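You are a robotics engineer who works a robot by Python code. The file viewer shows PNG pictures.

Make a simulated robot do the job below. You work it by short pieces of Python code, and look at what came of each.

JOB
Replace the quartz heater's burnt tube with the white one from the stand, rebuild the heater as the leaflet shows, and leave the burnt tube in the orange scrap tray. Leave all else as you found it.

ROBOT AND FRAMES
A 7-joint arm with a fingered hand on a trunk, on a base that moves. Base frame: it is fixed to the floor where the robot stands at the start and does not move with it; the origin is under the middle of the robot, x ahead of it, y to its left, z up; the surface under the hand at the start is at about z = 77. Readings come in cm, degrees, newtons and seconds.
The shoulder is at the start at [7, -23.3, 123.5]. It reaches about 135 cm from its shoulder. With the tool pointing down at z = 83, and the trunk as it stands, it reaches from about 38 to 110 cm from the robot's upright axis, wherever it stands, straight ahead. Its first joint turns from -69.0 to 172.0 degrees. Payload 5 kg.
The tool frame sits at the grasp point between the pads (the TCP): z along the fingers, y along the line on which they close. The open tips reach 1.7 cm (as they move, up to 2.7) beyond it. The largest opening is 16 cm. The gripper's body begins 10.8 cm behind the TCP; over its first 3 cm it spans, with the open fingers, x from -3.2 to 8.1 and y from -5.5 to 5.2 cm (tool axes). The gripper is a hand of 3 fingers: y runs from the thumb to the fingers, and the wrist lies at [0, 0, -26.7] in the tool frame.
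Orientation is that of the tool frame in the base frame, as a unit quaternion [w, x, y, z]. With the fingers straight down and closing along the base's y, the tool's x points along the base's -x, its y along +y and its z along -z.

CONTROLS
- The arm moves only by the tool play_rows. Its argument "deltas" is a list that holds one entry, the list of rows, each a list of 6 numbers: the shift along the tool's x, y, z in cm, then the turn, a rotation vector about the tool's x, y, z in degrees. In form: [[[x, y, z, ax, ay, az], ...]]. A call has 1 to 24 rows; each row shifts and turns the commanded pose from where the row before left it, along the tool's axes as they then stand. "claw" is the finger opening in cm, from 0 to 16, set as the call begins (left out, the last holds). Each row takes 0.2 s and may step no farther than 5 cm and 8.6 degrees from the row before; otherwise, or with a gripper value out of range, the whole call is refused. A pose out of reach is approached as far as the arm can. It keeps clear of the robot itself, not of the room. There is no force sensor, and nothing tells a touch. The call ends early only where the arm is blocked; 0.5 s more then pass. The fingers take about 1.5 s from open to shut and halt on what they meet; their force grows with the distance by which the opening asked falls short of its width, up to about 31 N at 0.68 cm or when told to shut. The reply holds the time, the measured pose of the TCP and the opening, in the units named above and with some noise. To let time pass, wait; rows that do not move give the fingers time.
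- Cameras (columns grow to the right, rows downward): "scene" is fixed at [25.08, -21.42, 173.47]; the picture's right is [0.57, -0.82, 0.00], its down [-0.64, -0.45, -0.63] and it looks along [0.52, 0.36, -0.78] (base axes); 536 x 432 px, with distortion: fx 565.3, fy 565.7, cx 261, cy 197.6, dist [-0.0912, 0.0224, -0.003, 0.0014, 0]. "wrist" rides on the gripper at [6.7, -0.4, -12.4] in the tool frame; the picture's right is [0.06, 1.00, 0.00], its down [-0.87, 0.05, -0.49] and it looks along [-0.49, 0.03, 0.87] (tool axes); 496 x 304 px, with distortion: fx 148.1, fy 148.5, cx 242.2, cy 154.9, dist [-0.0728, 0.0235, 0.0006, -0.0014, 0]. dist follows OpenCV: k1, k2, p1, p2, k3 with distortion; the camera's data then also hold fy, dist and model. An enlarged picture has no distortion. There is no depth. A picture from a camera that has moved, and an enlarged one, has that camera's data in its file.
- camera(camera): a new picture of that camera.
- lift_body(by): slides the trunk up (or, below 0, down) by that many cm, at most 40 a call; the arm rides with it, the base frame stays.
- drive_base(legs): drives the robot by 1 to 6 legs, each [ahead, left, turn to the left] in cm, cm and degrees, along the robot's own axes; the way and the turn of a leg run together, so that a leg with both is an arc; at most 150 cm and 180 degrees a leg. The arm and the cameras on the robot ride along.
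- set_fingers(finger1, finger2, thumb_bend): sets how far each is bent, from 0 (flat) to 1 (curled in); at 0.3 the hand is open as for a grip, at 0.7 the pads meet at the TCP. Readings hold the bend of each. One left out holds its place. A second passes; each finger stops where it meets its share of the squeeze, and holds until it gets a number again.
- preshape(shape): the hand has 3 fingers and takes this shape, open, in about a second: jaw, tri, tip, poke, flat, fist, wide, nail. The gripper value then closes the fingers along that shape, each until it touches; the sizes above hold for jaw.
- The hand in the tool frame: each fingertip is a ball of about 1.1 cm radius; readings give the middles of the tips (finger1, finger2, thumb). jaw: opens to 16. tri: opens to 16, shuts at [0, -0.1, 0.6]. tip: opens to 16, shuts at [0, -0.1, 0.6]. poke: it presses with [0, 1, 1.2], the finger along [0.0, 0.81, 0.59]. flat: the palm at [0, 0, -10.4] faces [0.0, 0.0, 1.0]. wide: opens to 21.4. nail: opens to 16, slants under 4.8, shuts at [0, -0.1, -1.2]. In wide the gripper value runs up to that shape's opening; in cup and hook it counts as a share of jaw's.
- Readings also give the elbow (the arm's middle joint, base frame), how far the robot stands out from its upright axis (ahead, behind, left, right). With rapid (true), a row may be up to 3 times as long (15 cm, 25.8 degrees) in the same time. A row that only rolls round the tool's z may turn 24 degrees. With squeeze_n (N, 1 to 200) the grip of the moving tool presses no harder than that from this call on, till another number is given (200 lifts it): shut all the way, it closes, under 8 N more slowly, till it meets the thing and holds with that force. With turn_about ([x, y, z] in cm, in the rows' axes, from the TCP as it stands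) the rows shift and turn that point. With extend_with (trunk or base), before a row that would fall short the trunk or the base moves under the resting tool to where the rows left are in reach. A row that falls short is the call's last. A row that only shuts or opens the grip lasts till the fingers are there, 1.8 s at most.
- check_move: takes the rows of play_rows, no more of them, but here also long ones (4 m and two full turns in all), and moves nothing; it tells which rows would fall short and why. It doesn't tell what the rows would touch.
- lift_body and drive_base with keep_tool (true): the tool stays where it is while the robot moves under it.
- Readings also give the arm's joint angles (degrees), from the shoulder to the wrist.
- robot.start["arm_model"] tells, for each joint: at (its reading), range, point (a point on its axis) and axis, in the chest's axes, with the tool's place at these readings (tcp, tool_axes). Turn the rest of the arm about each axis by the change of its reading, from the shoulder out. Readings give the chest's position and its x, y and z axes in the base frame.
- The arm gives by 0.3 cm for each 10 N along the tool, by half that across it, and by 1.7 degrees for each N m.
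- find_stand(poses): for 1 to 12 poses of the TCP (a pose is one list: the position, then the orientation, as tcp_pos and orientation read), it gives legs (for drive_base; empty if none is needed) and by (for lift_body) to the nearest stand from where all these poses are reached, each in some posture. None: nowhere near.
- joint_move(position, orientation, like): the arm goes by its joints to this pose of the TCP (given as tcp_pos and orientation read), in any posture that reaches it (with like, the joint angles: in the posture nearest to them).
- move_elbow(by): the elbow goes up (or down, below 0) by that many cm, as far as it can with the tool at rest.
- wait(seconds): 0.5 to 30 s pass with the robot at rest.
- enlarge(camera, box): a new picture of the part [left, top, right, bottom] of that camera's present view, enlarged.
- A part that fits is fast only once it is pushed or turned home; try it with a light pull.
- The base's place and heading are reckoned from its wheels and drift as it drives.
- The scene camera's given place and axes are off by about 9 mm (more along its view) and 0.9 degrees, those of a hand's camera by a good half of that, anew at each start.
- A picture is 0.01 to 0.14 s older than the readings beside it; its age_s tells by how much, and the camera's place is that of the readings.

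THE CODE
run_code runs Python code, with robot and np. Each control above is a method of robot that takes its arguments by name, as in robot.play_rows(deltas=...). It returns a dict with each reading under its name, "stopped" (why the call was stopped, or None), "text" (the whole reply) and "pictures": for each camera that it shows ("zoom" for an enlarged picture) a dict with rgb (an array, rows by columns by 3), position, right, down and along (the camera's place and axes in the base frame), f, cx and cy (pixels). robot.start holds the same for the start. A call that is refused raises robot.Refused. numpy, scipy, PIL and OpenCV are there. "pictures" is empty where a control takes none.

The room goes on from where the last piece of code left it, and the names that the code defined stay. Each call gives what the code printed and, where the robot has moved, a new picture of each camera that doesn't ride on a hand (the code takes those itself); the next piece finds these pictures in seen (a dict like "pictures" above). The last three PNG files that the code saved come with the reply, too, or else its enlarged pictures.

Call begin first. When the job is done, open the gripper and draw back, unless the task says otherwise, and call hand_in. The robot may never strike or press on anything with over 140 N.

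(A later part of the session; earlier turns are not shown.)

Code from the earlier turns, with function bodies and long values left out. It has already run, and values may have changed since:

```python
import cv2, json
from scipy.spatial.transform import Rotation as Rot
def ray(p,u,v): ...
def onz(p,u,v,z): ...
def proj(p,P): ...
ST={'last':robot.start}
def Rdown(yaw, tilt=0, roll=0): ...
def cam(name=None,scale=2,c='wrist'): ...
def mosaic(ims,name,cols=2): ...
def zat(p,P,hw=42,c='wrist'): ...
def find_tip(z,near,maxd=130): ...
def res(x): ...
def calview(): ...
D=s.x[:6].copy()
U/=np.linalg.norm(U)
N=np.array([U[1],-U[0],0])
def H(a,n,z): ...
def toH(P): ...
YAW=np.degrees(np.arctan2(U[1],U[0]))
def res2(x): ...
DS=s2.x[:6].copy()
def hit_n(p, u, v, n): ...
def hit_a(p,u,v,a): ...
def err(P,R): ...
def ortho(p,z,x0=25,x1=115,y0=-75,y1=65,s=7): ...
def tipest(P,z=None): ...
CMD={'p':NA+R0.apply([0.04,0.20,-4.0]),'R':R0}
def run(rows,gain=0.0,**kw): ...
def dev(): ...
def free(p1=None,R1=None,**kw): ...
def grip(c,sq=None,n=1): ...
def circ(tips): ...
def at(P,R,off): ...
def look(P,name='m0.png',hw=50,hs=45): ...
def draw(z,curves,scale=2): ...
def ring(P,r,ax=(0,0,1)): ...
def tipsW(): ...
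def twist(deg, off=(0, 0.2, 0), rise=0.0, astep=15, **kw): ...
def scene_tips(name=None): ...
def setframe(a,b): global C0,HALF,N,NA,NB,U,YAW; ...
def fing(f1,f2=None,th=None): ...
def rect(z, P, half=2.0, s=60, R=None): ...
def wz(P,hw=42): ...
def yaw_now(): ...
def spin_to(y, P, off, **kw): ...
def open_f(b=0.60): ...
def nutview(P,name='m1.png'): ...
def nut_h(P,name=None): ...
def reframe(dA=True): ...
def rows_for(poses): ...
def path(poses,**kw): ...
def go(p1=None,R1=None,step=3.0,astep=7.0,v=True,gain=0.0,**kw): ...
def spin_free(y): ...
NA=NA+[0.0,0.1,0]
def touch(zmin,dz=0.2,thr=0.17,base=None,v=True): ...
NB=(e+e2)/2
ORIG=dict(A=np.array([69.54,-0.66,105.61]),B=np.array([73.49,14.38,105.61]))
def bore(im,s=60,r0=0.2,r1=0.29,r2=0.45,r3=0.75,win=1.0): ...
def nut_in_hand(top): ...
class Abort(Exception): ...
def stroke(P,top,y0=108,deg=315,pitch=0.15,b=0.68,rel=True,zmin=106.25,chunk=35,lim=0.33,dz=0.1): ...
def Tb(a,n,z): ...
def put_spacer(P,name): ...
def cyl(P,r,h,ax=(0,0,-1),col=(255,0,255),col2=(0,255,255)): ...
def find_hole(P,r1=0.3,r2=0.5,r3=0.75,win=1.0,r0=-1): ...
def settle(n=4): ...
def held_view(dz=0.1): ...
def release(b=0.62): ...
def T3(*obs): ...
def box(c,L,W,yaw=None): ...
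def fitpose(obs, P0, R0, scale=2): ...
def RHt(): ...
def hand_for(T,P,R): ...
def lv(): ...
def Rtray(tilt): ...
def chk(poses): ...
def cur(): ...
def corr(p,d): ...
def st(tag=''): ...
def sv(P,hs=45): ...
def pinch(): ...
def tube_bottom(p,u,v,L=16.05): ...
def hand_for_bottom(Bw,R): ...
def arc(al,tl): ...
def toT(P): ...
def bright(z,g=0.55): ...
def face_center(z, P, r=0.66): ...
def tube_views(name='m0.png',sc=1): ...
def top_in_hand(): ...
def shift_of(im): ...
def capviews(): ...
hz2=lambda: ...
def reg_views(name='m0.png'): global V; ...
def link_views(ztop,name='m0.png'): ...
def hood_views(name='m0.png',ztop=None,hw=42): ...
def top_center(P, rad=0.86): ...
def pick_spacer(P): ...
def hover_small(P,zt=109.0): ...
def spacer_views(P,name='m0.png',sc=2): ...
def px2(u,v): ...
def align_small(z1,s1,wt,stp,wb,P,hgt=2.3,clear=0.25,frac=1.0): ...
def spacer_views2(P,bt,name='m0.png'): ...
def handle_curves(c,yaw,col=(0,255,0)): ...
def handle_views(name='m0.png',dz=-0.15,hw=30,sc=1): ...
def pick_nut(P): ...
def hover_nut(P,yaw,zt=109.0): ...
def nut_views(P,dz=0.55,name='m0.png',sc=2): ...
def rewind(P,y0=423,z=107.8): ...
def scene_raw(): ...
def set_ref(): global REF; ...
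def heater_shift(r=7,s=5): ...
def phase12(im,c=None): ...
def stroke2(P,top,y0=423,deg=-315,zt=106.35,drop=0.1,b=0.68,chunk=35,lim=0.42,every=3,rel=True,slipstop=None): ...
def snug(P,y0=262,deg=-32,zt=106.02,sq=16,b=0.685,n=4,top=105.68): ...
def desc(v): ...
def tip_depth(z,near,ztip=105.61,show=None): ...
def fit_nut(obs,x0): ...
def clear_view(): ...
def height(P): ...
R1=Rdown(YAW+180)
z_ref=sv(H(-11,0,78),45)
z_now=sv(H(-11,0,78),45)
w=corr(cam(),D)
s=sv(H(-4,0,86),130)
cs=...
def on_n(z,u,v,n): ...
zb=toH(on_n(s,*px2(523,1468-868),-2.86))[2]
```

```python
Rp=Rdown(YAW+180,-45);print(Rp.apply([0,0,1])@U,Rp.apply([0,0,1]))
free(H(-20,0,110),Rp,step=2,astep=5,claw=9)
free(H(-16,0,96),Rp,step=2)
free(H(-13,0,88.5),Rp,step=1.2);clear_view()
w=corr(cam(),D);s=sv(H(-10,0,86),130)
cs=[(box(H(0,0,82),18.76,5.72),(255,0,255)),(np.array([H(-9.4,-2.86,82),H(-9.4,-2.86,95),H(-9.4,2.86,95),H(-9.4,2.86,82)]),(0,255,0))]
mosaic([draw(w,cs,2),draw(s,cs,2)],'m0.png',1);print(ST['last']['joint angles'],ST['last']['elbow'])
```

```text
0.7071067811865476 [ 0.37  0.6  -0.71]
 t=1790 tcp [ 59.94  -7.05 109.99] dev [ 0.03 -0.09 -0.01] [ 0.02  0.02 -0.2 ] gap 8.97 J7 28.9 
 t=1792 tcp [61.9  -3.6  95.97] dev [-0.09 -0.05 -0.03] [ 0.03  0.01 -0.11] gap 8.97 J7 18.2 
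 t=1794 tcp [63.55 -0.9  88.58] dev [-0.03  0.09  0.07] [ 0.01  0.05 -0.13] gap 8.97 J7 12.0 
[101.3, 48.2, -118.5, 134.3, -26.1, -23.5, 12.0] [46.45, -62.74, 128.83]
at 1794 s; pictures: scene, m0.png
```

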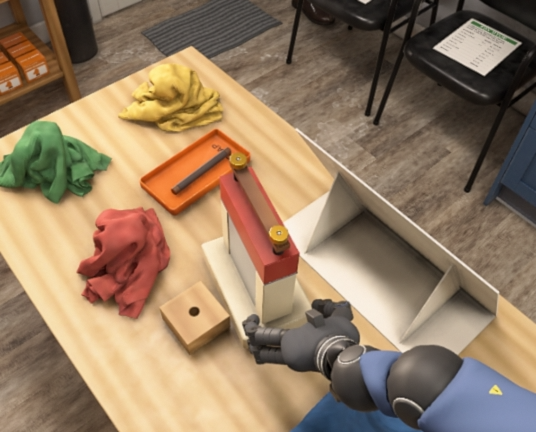

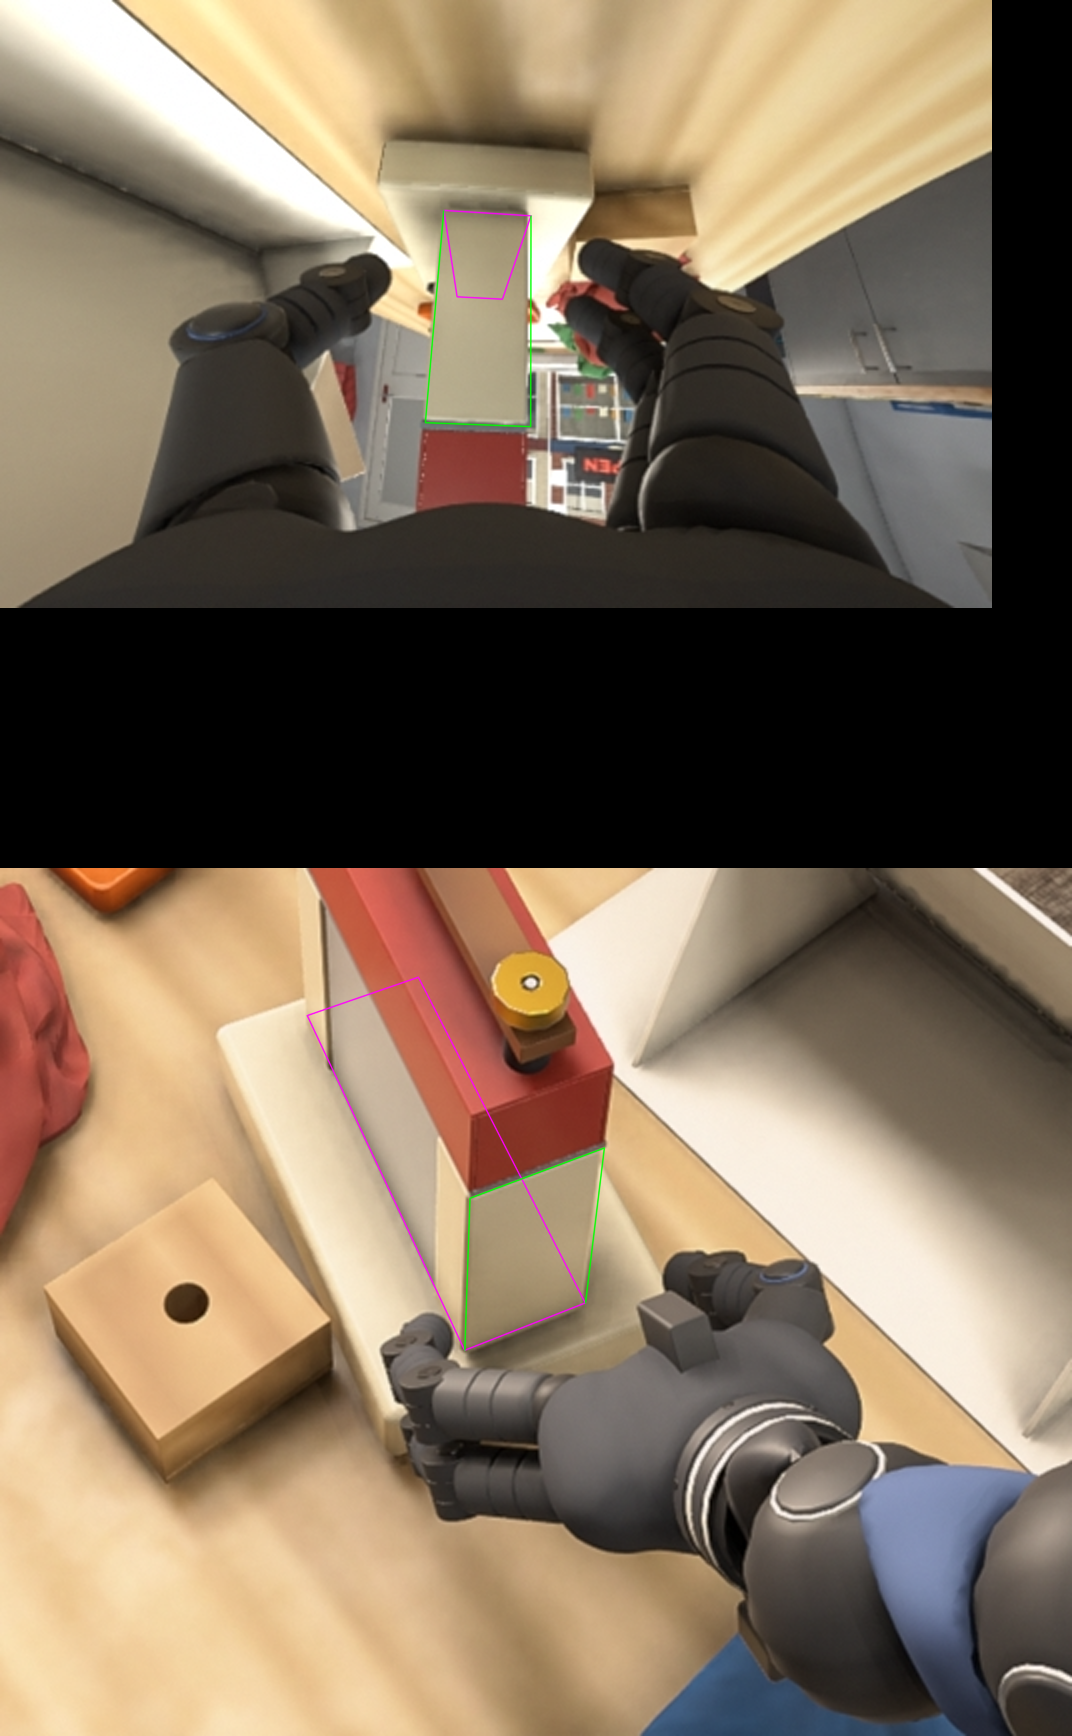

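```python
go(H(-8.15,0,86.7),Rp,step=0.8)
grip(6.6,28);grip(0,28);settle()
a0=np.arctan2(*(NB-NA)[[1,0]]);a1=np.arctan2(*(ORIG['B']-ORIG['A'])[[1,0]]);TH=a1-a0
c0=(NA+NB)/2;c1=(ORIG['A']+ORIG['B'])/2
Rz=Rot.from_euler('z',TH).as_matrix()[:2,:2]
CR=np.r_[np.linalg.solve(np.eye(2)-Rz,c1[:2]-Rz@c0[:2]),0];print(np.degrees(TH),CR)
P0,R0_=CMD['p'].copy(),CMD['R']
def arc(deg):
    Rr=Rot.from_euler('z',deg,degrees=True);return CR+Rr.apply(P0-CR),Rr*R0_
def nuts_now():
    out=[]
    im=cam(c='scene');sc_=corr(im,DS)
    for P in (NAe,NBe):
        zz=corr(zat(sc_,P,30,'scene'),DS);c=find_tip(zz,proj(zz,P),150)
        out.append(None if c is None else onz(zz,*c,105.61))
    return out
def pose_now(deg):
    global NAe,NBe
    Rr=Rot.from_euler('z',deg,degrees=True);NAe=CR+Rr.apply(NA-CR);NBe=CR+Rr.apply(NB-CR)
    a,b=nuts_now()
    if a is None or b is None: print('tips',a,b);return
    print('   A',a[:2],'B',b[:2],'yaw %.1f'%np.degrees(np.arctan2(*(b-a)[[1,0]])),'errA',(a-NAe)[:2],'errB',(b-NBe)[:2])
pose_now(0)
for d_ in (2,4):
    go(*arc(d_),step=0.2,astep=1);print(ST['last']['fingertips']);pose_now(d_)
s=sv(H(-4,0,88),130);mosaic([s['rgb']],'m0.png',1)
```

```text
t=1796 tcp [66.11  3.08 86.66] dev [-0.02 -0.05 -0.04] [-0.05  0.01 -0.26] gap 8.97 J7 12.0 
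grip 6.6 gap 6.56 tips [[1.47, 4.31, 0.63], [-1.49, 4.36, 0.67], [0.0, -4.52, 0.5]] dev [-0.03 -0.03 -0.03]
grip 0 gap 5.28 tips [[1.51, 3.75, 0.53], [-1.53, 3.67, 0.59], [0.04, -3.66, 0.43]] dev [ 0.03 -0.04 -0.08]
settled [[1.51, 3.75, 0.53], [-1.53, 3.67, 0.59], [0.04, -3.66, 0.43]] [0.57, 0.57, 0.57] [ 0.03 -0.04 -0.08]
17.02143961934178 [81.67 12.11  0.  ]
   A [66.34  3.41] B [74.5  16.66] yaw 58.4 errA [ 0.01 -0.02] errB [-0.02 -0.03]
 t=1801 tcp [66.44  2.94 86.67] dev [-0.01  0.35 -0.03] [ 0.36  0.5  -0.15] gap 5.23 J7 9.8 
[[1.45, 3.91, 0.71], [-1.53, 3.93, 0.6], [0.06, -3.49, 0.48]]
   A [66.41  3.33] B [74.47 16.63] yaw 58.8 errA [-0.23  0.42] errB [0.1  0.19]
 t=1802 tcp [66.67  2.4  86.62] dev [-0.13  0.34 -0.08] [ 0.2   0.26 -0.36] gap 5.23 J7 7.1 
[[1.45, 3.91, 0.71], [-1.53, 3.93, 0.6], [0.06, -3.49, 0.48]]
   A [66.7  2.9] B [74.33 16.45] yaw 60.6 errA [-0.27  0.51] errB [0.12 0.27]
at 1802 s; pictures: scene, m0.png
```

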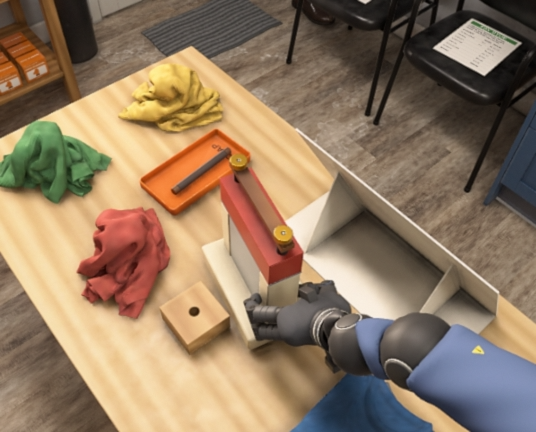

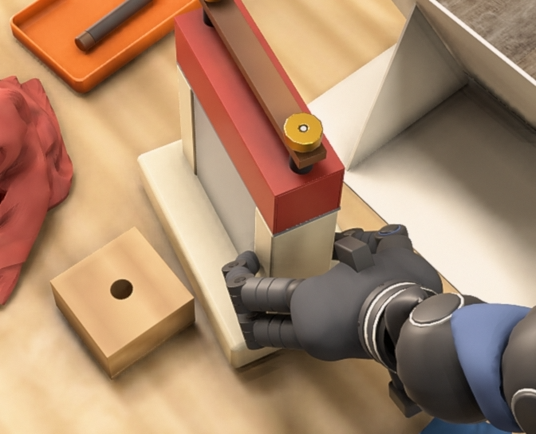

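```python
for d_ in (6.5,9,11.5,14,16.5):
    go(*arc(d_),step=0.2,astep=1);print(ST['last']['fingertips']);pose_now(d_)
    if np.abs(dev()[0]).max()>0.6: break
s=sv(H(-4,0,88),130);mosaic([s['rgb']],'m0.png',1);print(ORIG)
```

```text
t=1803 tcp [67.21  1.76 86.68] dev [-0.04  0.34 -0.02] [ 0.02  0.28 -0.04] gap 5.23 J7 4.4 
[[1.45, 3.91, 0.71], [-1.53, 3.93, 0.6], [0.06, -3.49, 0.48]]
   A [67.17  2.28] B [74.17 16.16] yaw 63.2 errA [-0.24  0.52] errB [0.13 0.32]
 t=1804 tcp [67.42  1.26 86.62] dev [-0.31  0.45 -0.08] [-0.14  0.24 -0.01] gap 5.23 J7 1.4 
[[1.45, 3.91, 0.71], [-1.53, 3.93, 0.6], [0.06, -3.49, 0.48]]
   A [67.51  1.81] B [74.05 15.94] yaw 65.2 errA [-0.37  0.66] errB [0.15 0.42]
 t=1806 tcp [68.01  0.65 86.68] dev [-0.23  0.44 -0.02] [ 0.24 -0.07  0.08] gap 5.23 J7 -1.6 
[[1.45, 3.91, 0.71], [-1.53, 3.93, 0.6], [0.06, -3.49, 0.48]]
   A [68.03  1.14] B [73.86 15.58] yaw 68.0 errA [-0.34  0.59] errB [0.11 0.41]
 t=1807 tcp [68.46  0.05 86.69] dev [-0.31  0.41 -0.02] [0.29 0.3  0.09] gap 5.23 J7 -4.0 
[[1.45, 3.91, 0.71], [-1.53, 3.93, 0.6], [0.06, -3.49, 0.48]]
   A [68.5   0.63] B [73.73 15.3 ] yaw 70.4 errA [-0.38  0.65] errB [0.11 0.48]
 t=1808 tcp [68.97 -0.58 86.73] dev [-0.35  0.33  0.02] [ 0.25  0.39 -0.3 ] gap 5.25 J7 -6.5 
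[[1.45, 3.91, 0.71], [-1.53, 3.93, 0.6], [0.06, -3.49, 0.48]]
   A [69.01  0.07] B [73.58 14.96] yaw 72.9 errA [-0.41  0.63] errB [0.07 0.49]
{'A': array([ 69.54,  -0.66, 105.61]), 'B': array([ 73.49,  14.38, 105.61])}
at 1808 s; pictures: scene, m0.png
```

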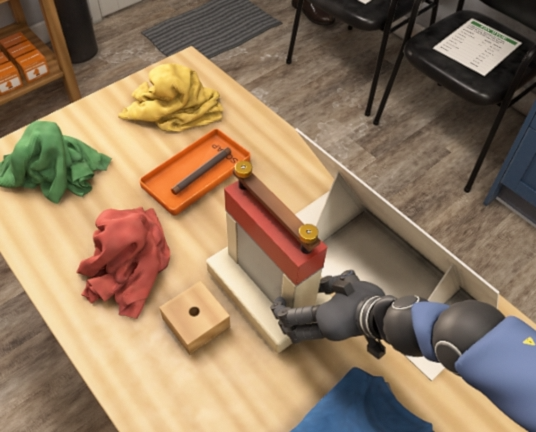

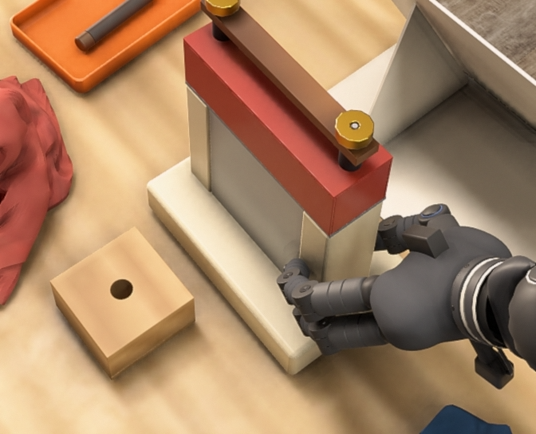

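```python
p_,R_=arc(19.2);Un=R_.apply([0,0,1]);Un[2]=0;Un/=np.linalg.norm(Un)
go(p_-0.15*Un,R_,step=0.2,astep=1);pose_now(17.02)
p_,R_=cur();go(np.r_[p_[:2],CMD['p'][2]],R_,step=0.2,astep=1)
grip(9,28)
pose_now(17.02)
go(CMD['p']-5*Un+[0,0,2],step=0.8)
go(CMD['p']-4*Un+[0,0,10],step=1.5)
pose_now(17.02)
S_=scene_raw()
mosaic([robot.start['pictures']['scene']['rgb'],S_],'m0.png',2)
```

```text
t=1809 tcp [69.75 -1.19 86.78] dev [-0.16  0.44  0.07] [0.24 0.17 0.11] gap 5.22 J7 -9.4 
   A [69.6  -0.55] B [73.43 14.54] yaw 75.8 errA [0.07 0.12] errB [-0.06  0.15]
 t=1810 tcp [69.74 -1.16 86.78] dev [-0.01  0.03  0.07] [0.1  0.22 0.13] gap 5.21 J7 -9.3 
grip 9 gap 9.06 tips [[1.5, 5.58, 0.59], [-1.52, 5.58, 0.55], [0.01, -5.67, 0.52]] dev [ 0.03 -0.13  0.05]
   A [69.64 -0.59] B [73.42 14.52] yaw 75.9 errA [0.1  0.09] errB [-0.07  0.12]
 t=1813 tcp [68.76 -6.23 88.68] dev [ 0.1  -0.16 -0.03] [0.   0.01 0.03] gap 9.06 J7 -11.3 
 t=1815 tcp [ 67.84 -10.    98.73] dev [ 0.05 -0.02  0.02] [0.02 0.16 0.1 ] gap 9.06 J7 -7.2 
   A [69.64 -0.59] B [73.42 14.52] yaw 75.9 errA [0.1  0.09] errB [-0.07  0.12]
at 1815 s; pictures: scene, m0.png
```

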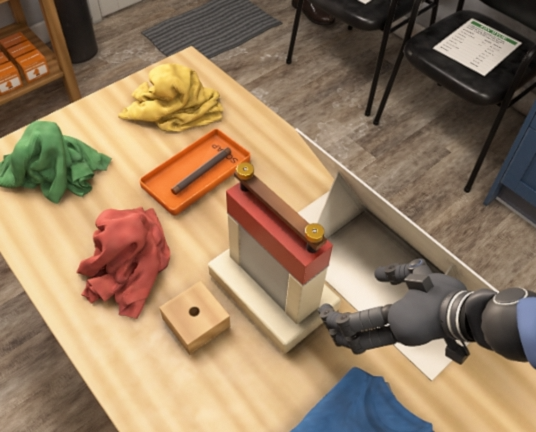

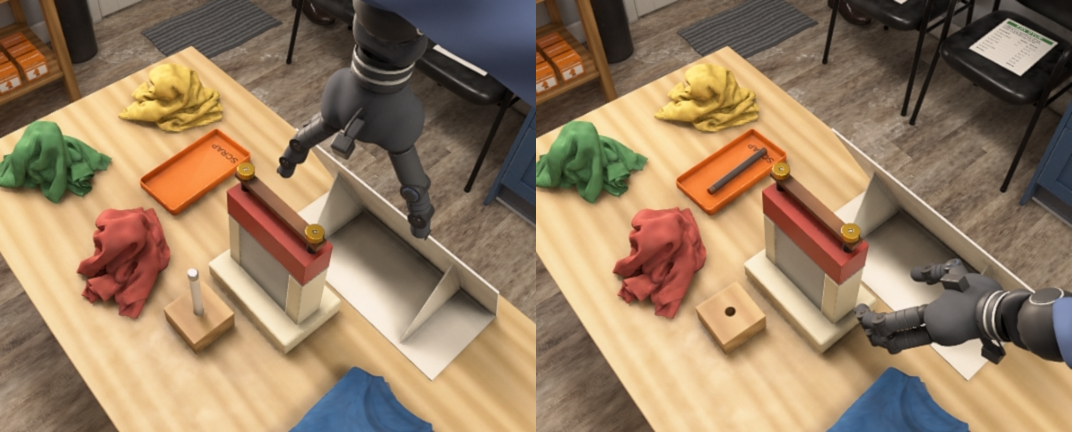

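```python
go(CMD['p']-2*Un+[0,0,15],step=2)
free([68,-12,115],Rdown(256),step=2,astep=6)
free([84,2,114],Rdown(345),step=2.5,astep=7)
free([84,2,110],Rdown(345),step=1.5);clear_view()
setframe(np.array([69.64,-0.59,105.61]),np.array([73.42,14.52,105.61]))
z=wz(H(0,1,93),55)
mosaic([cv2.resize(np.rot90(z['rgb'],2).copy(),None,fx=2,fy=2,interpolation=cv2.INTER_CUBIC)],'m0.png',1)
```

```text
t=1818 tcp [ 67.32 -11.94 113.79] dev [-0.04 -0.    0.08] [0.02 0.16 0.1 ] gap 9.06 J7 0.7 
 t=1820 tcp [ 68.   -11.97 115.08] dev [0.   0.03 0.07] [0.17 0.02 0.15] gap 9.06 J7 1.9 
 t=1823 tcp [ 84.05   2.01 114.03] dev [0.04 0.01 0.02] [-0.2   0.17  0.12] gap 9.06 J7 -91.7 
 t=1824 tcp [ 84.02   2.06 109.96] dev [ 0.02  0.06 -0.03] [-0.18  0.04  0.07] gap 9.06 J7 -90.0 
frame [71.53  6.96  0.  ] 75.95483473527345 7.787819014332575
at 1824 s; pictures: scene, m0.png
```

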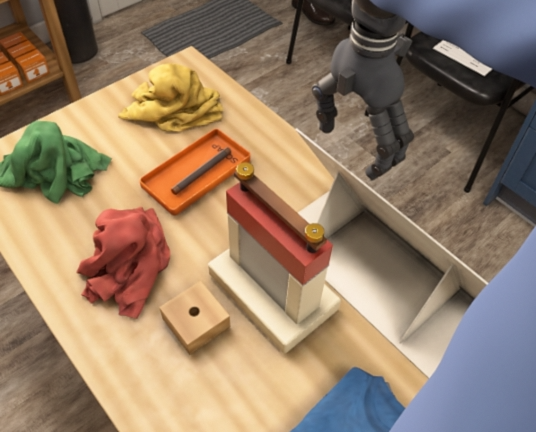

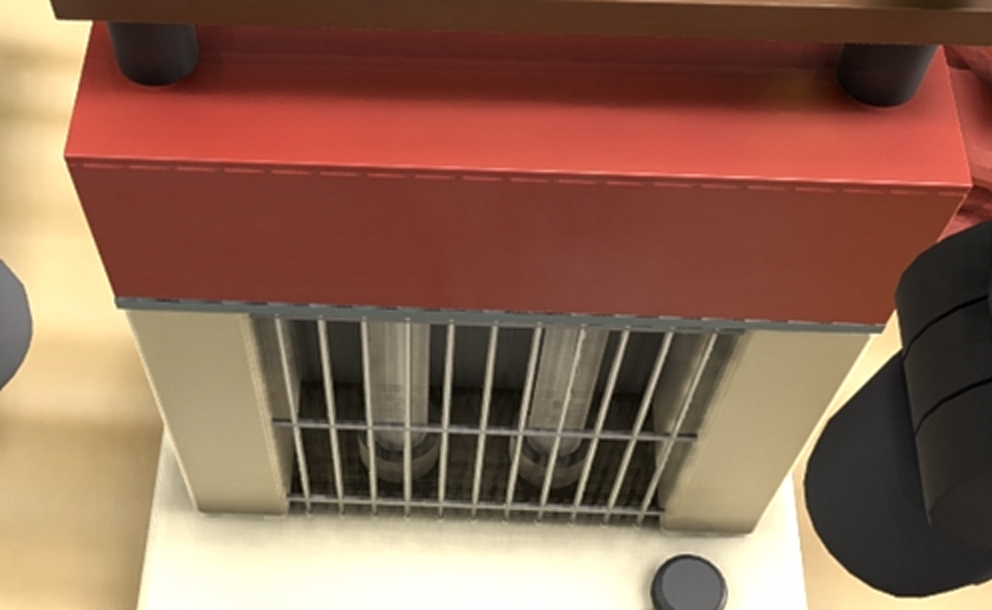

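```python
free([82,-4,120],Rdown(345),step=2)
free([62,-30,120],Rdown(270),step=3,astep=7)
grip(16,200)
clear_view()
ims=[]
for P,hs in ((NA,25),(NB,23)):
    zn=sv(P,hs);x,im=tip_depth(zn,tuple(int(round(a)) for a in proj(zn,P)));print('h %.3f phase %.1f r %.3f lat %.3f'%tuple(x));ims.append(zn['rgb'])
ims.append(sv(H(0,0,94),125)['rgb'])
sc_=corr(cam(c='scene'),DS);ims.append(sv(onz(sc_,197,170,78),75)['rgb'])
mosaic(ims,'m0.png',2)
mosaic([robot.start['pictures']['scene']['rgb'],scene_raw()],'m1.png',2)
```

```text
t=1826 tcp [ 82.    -3.93 120.  ] dev [0.   0.06 0.  ] [-0.17 -0.06  0.08] gap 9.06 J7 -95.8 
 t=1828 tcp [ 61.96 -30.1  119.98] dev [-0.03 -0.08 -0.02] [ 0.34 -0.37  0.01] gap 9.06 J7 -26.1 
grip 16 gap 16.01 tips [[1.46, 9.02, 0.72], [-1.44, 9.05, 0.69], [0.0, -9.22, 0.45]] dev [-0.04 -0.04 -0.04]
h 0.051 phase 16.4 r 1.388 lat 0.001
h 0.049 phase 7.0 r 1.396 lat 0.001
at 1830 s; pictures: scene, m0.png, m1.png
```

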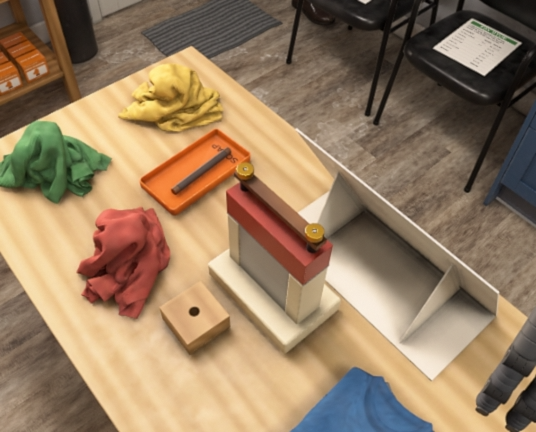

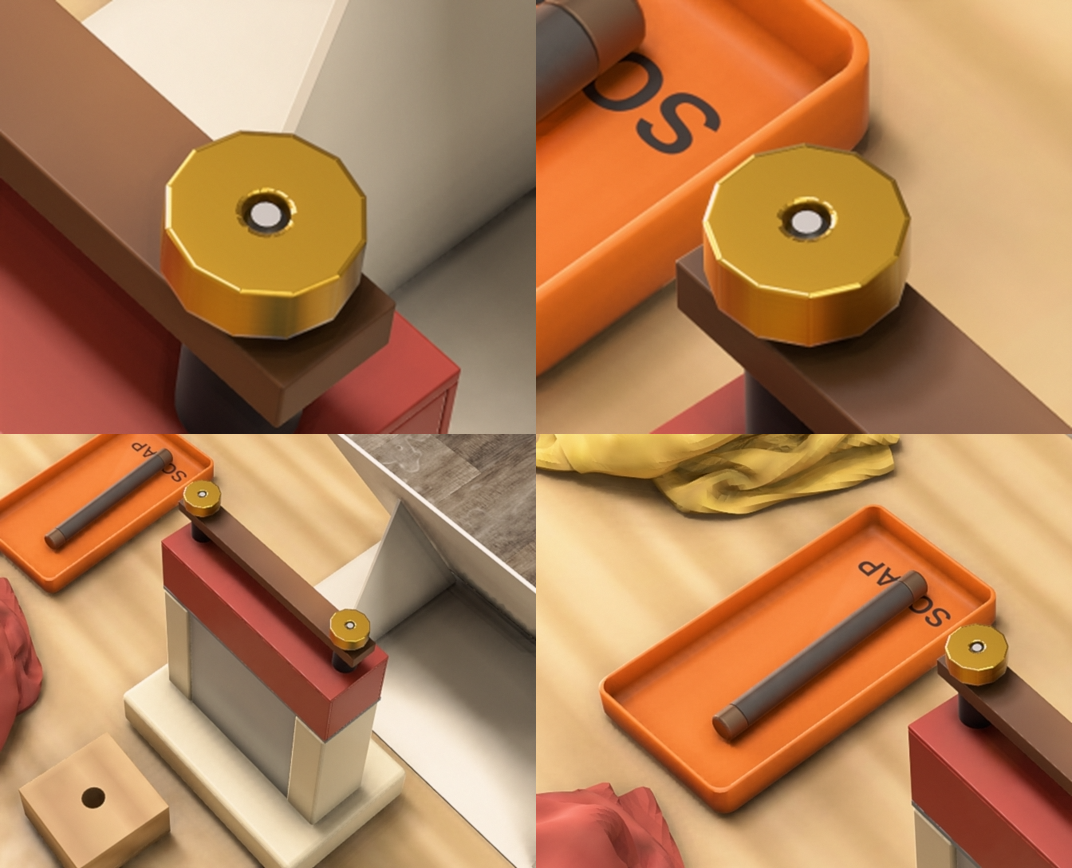

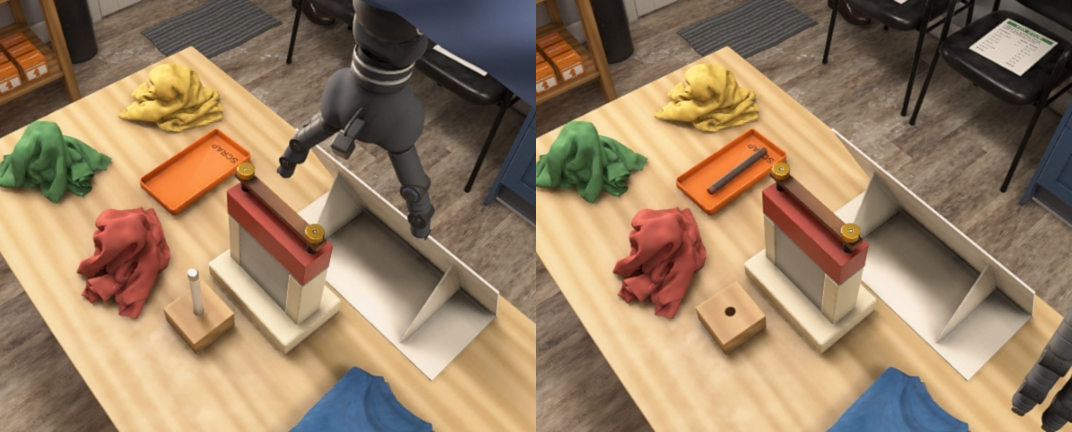

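Request:
hand_in()

```text
Handed in.
```

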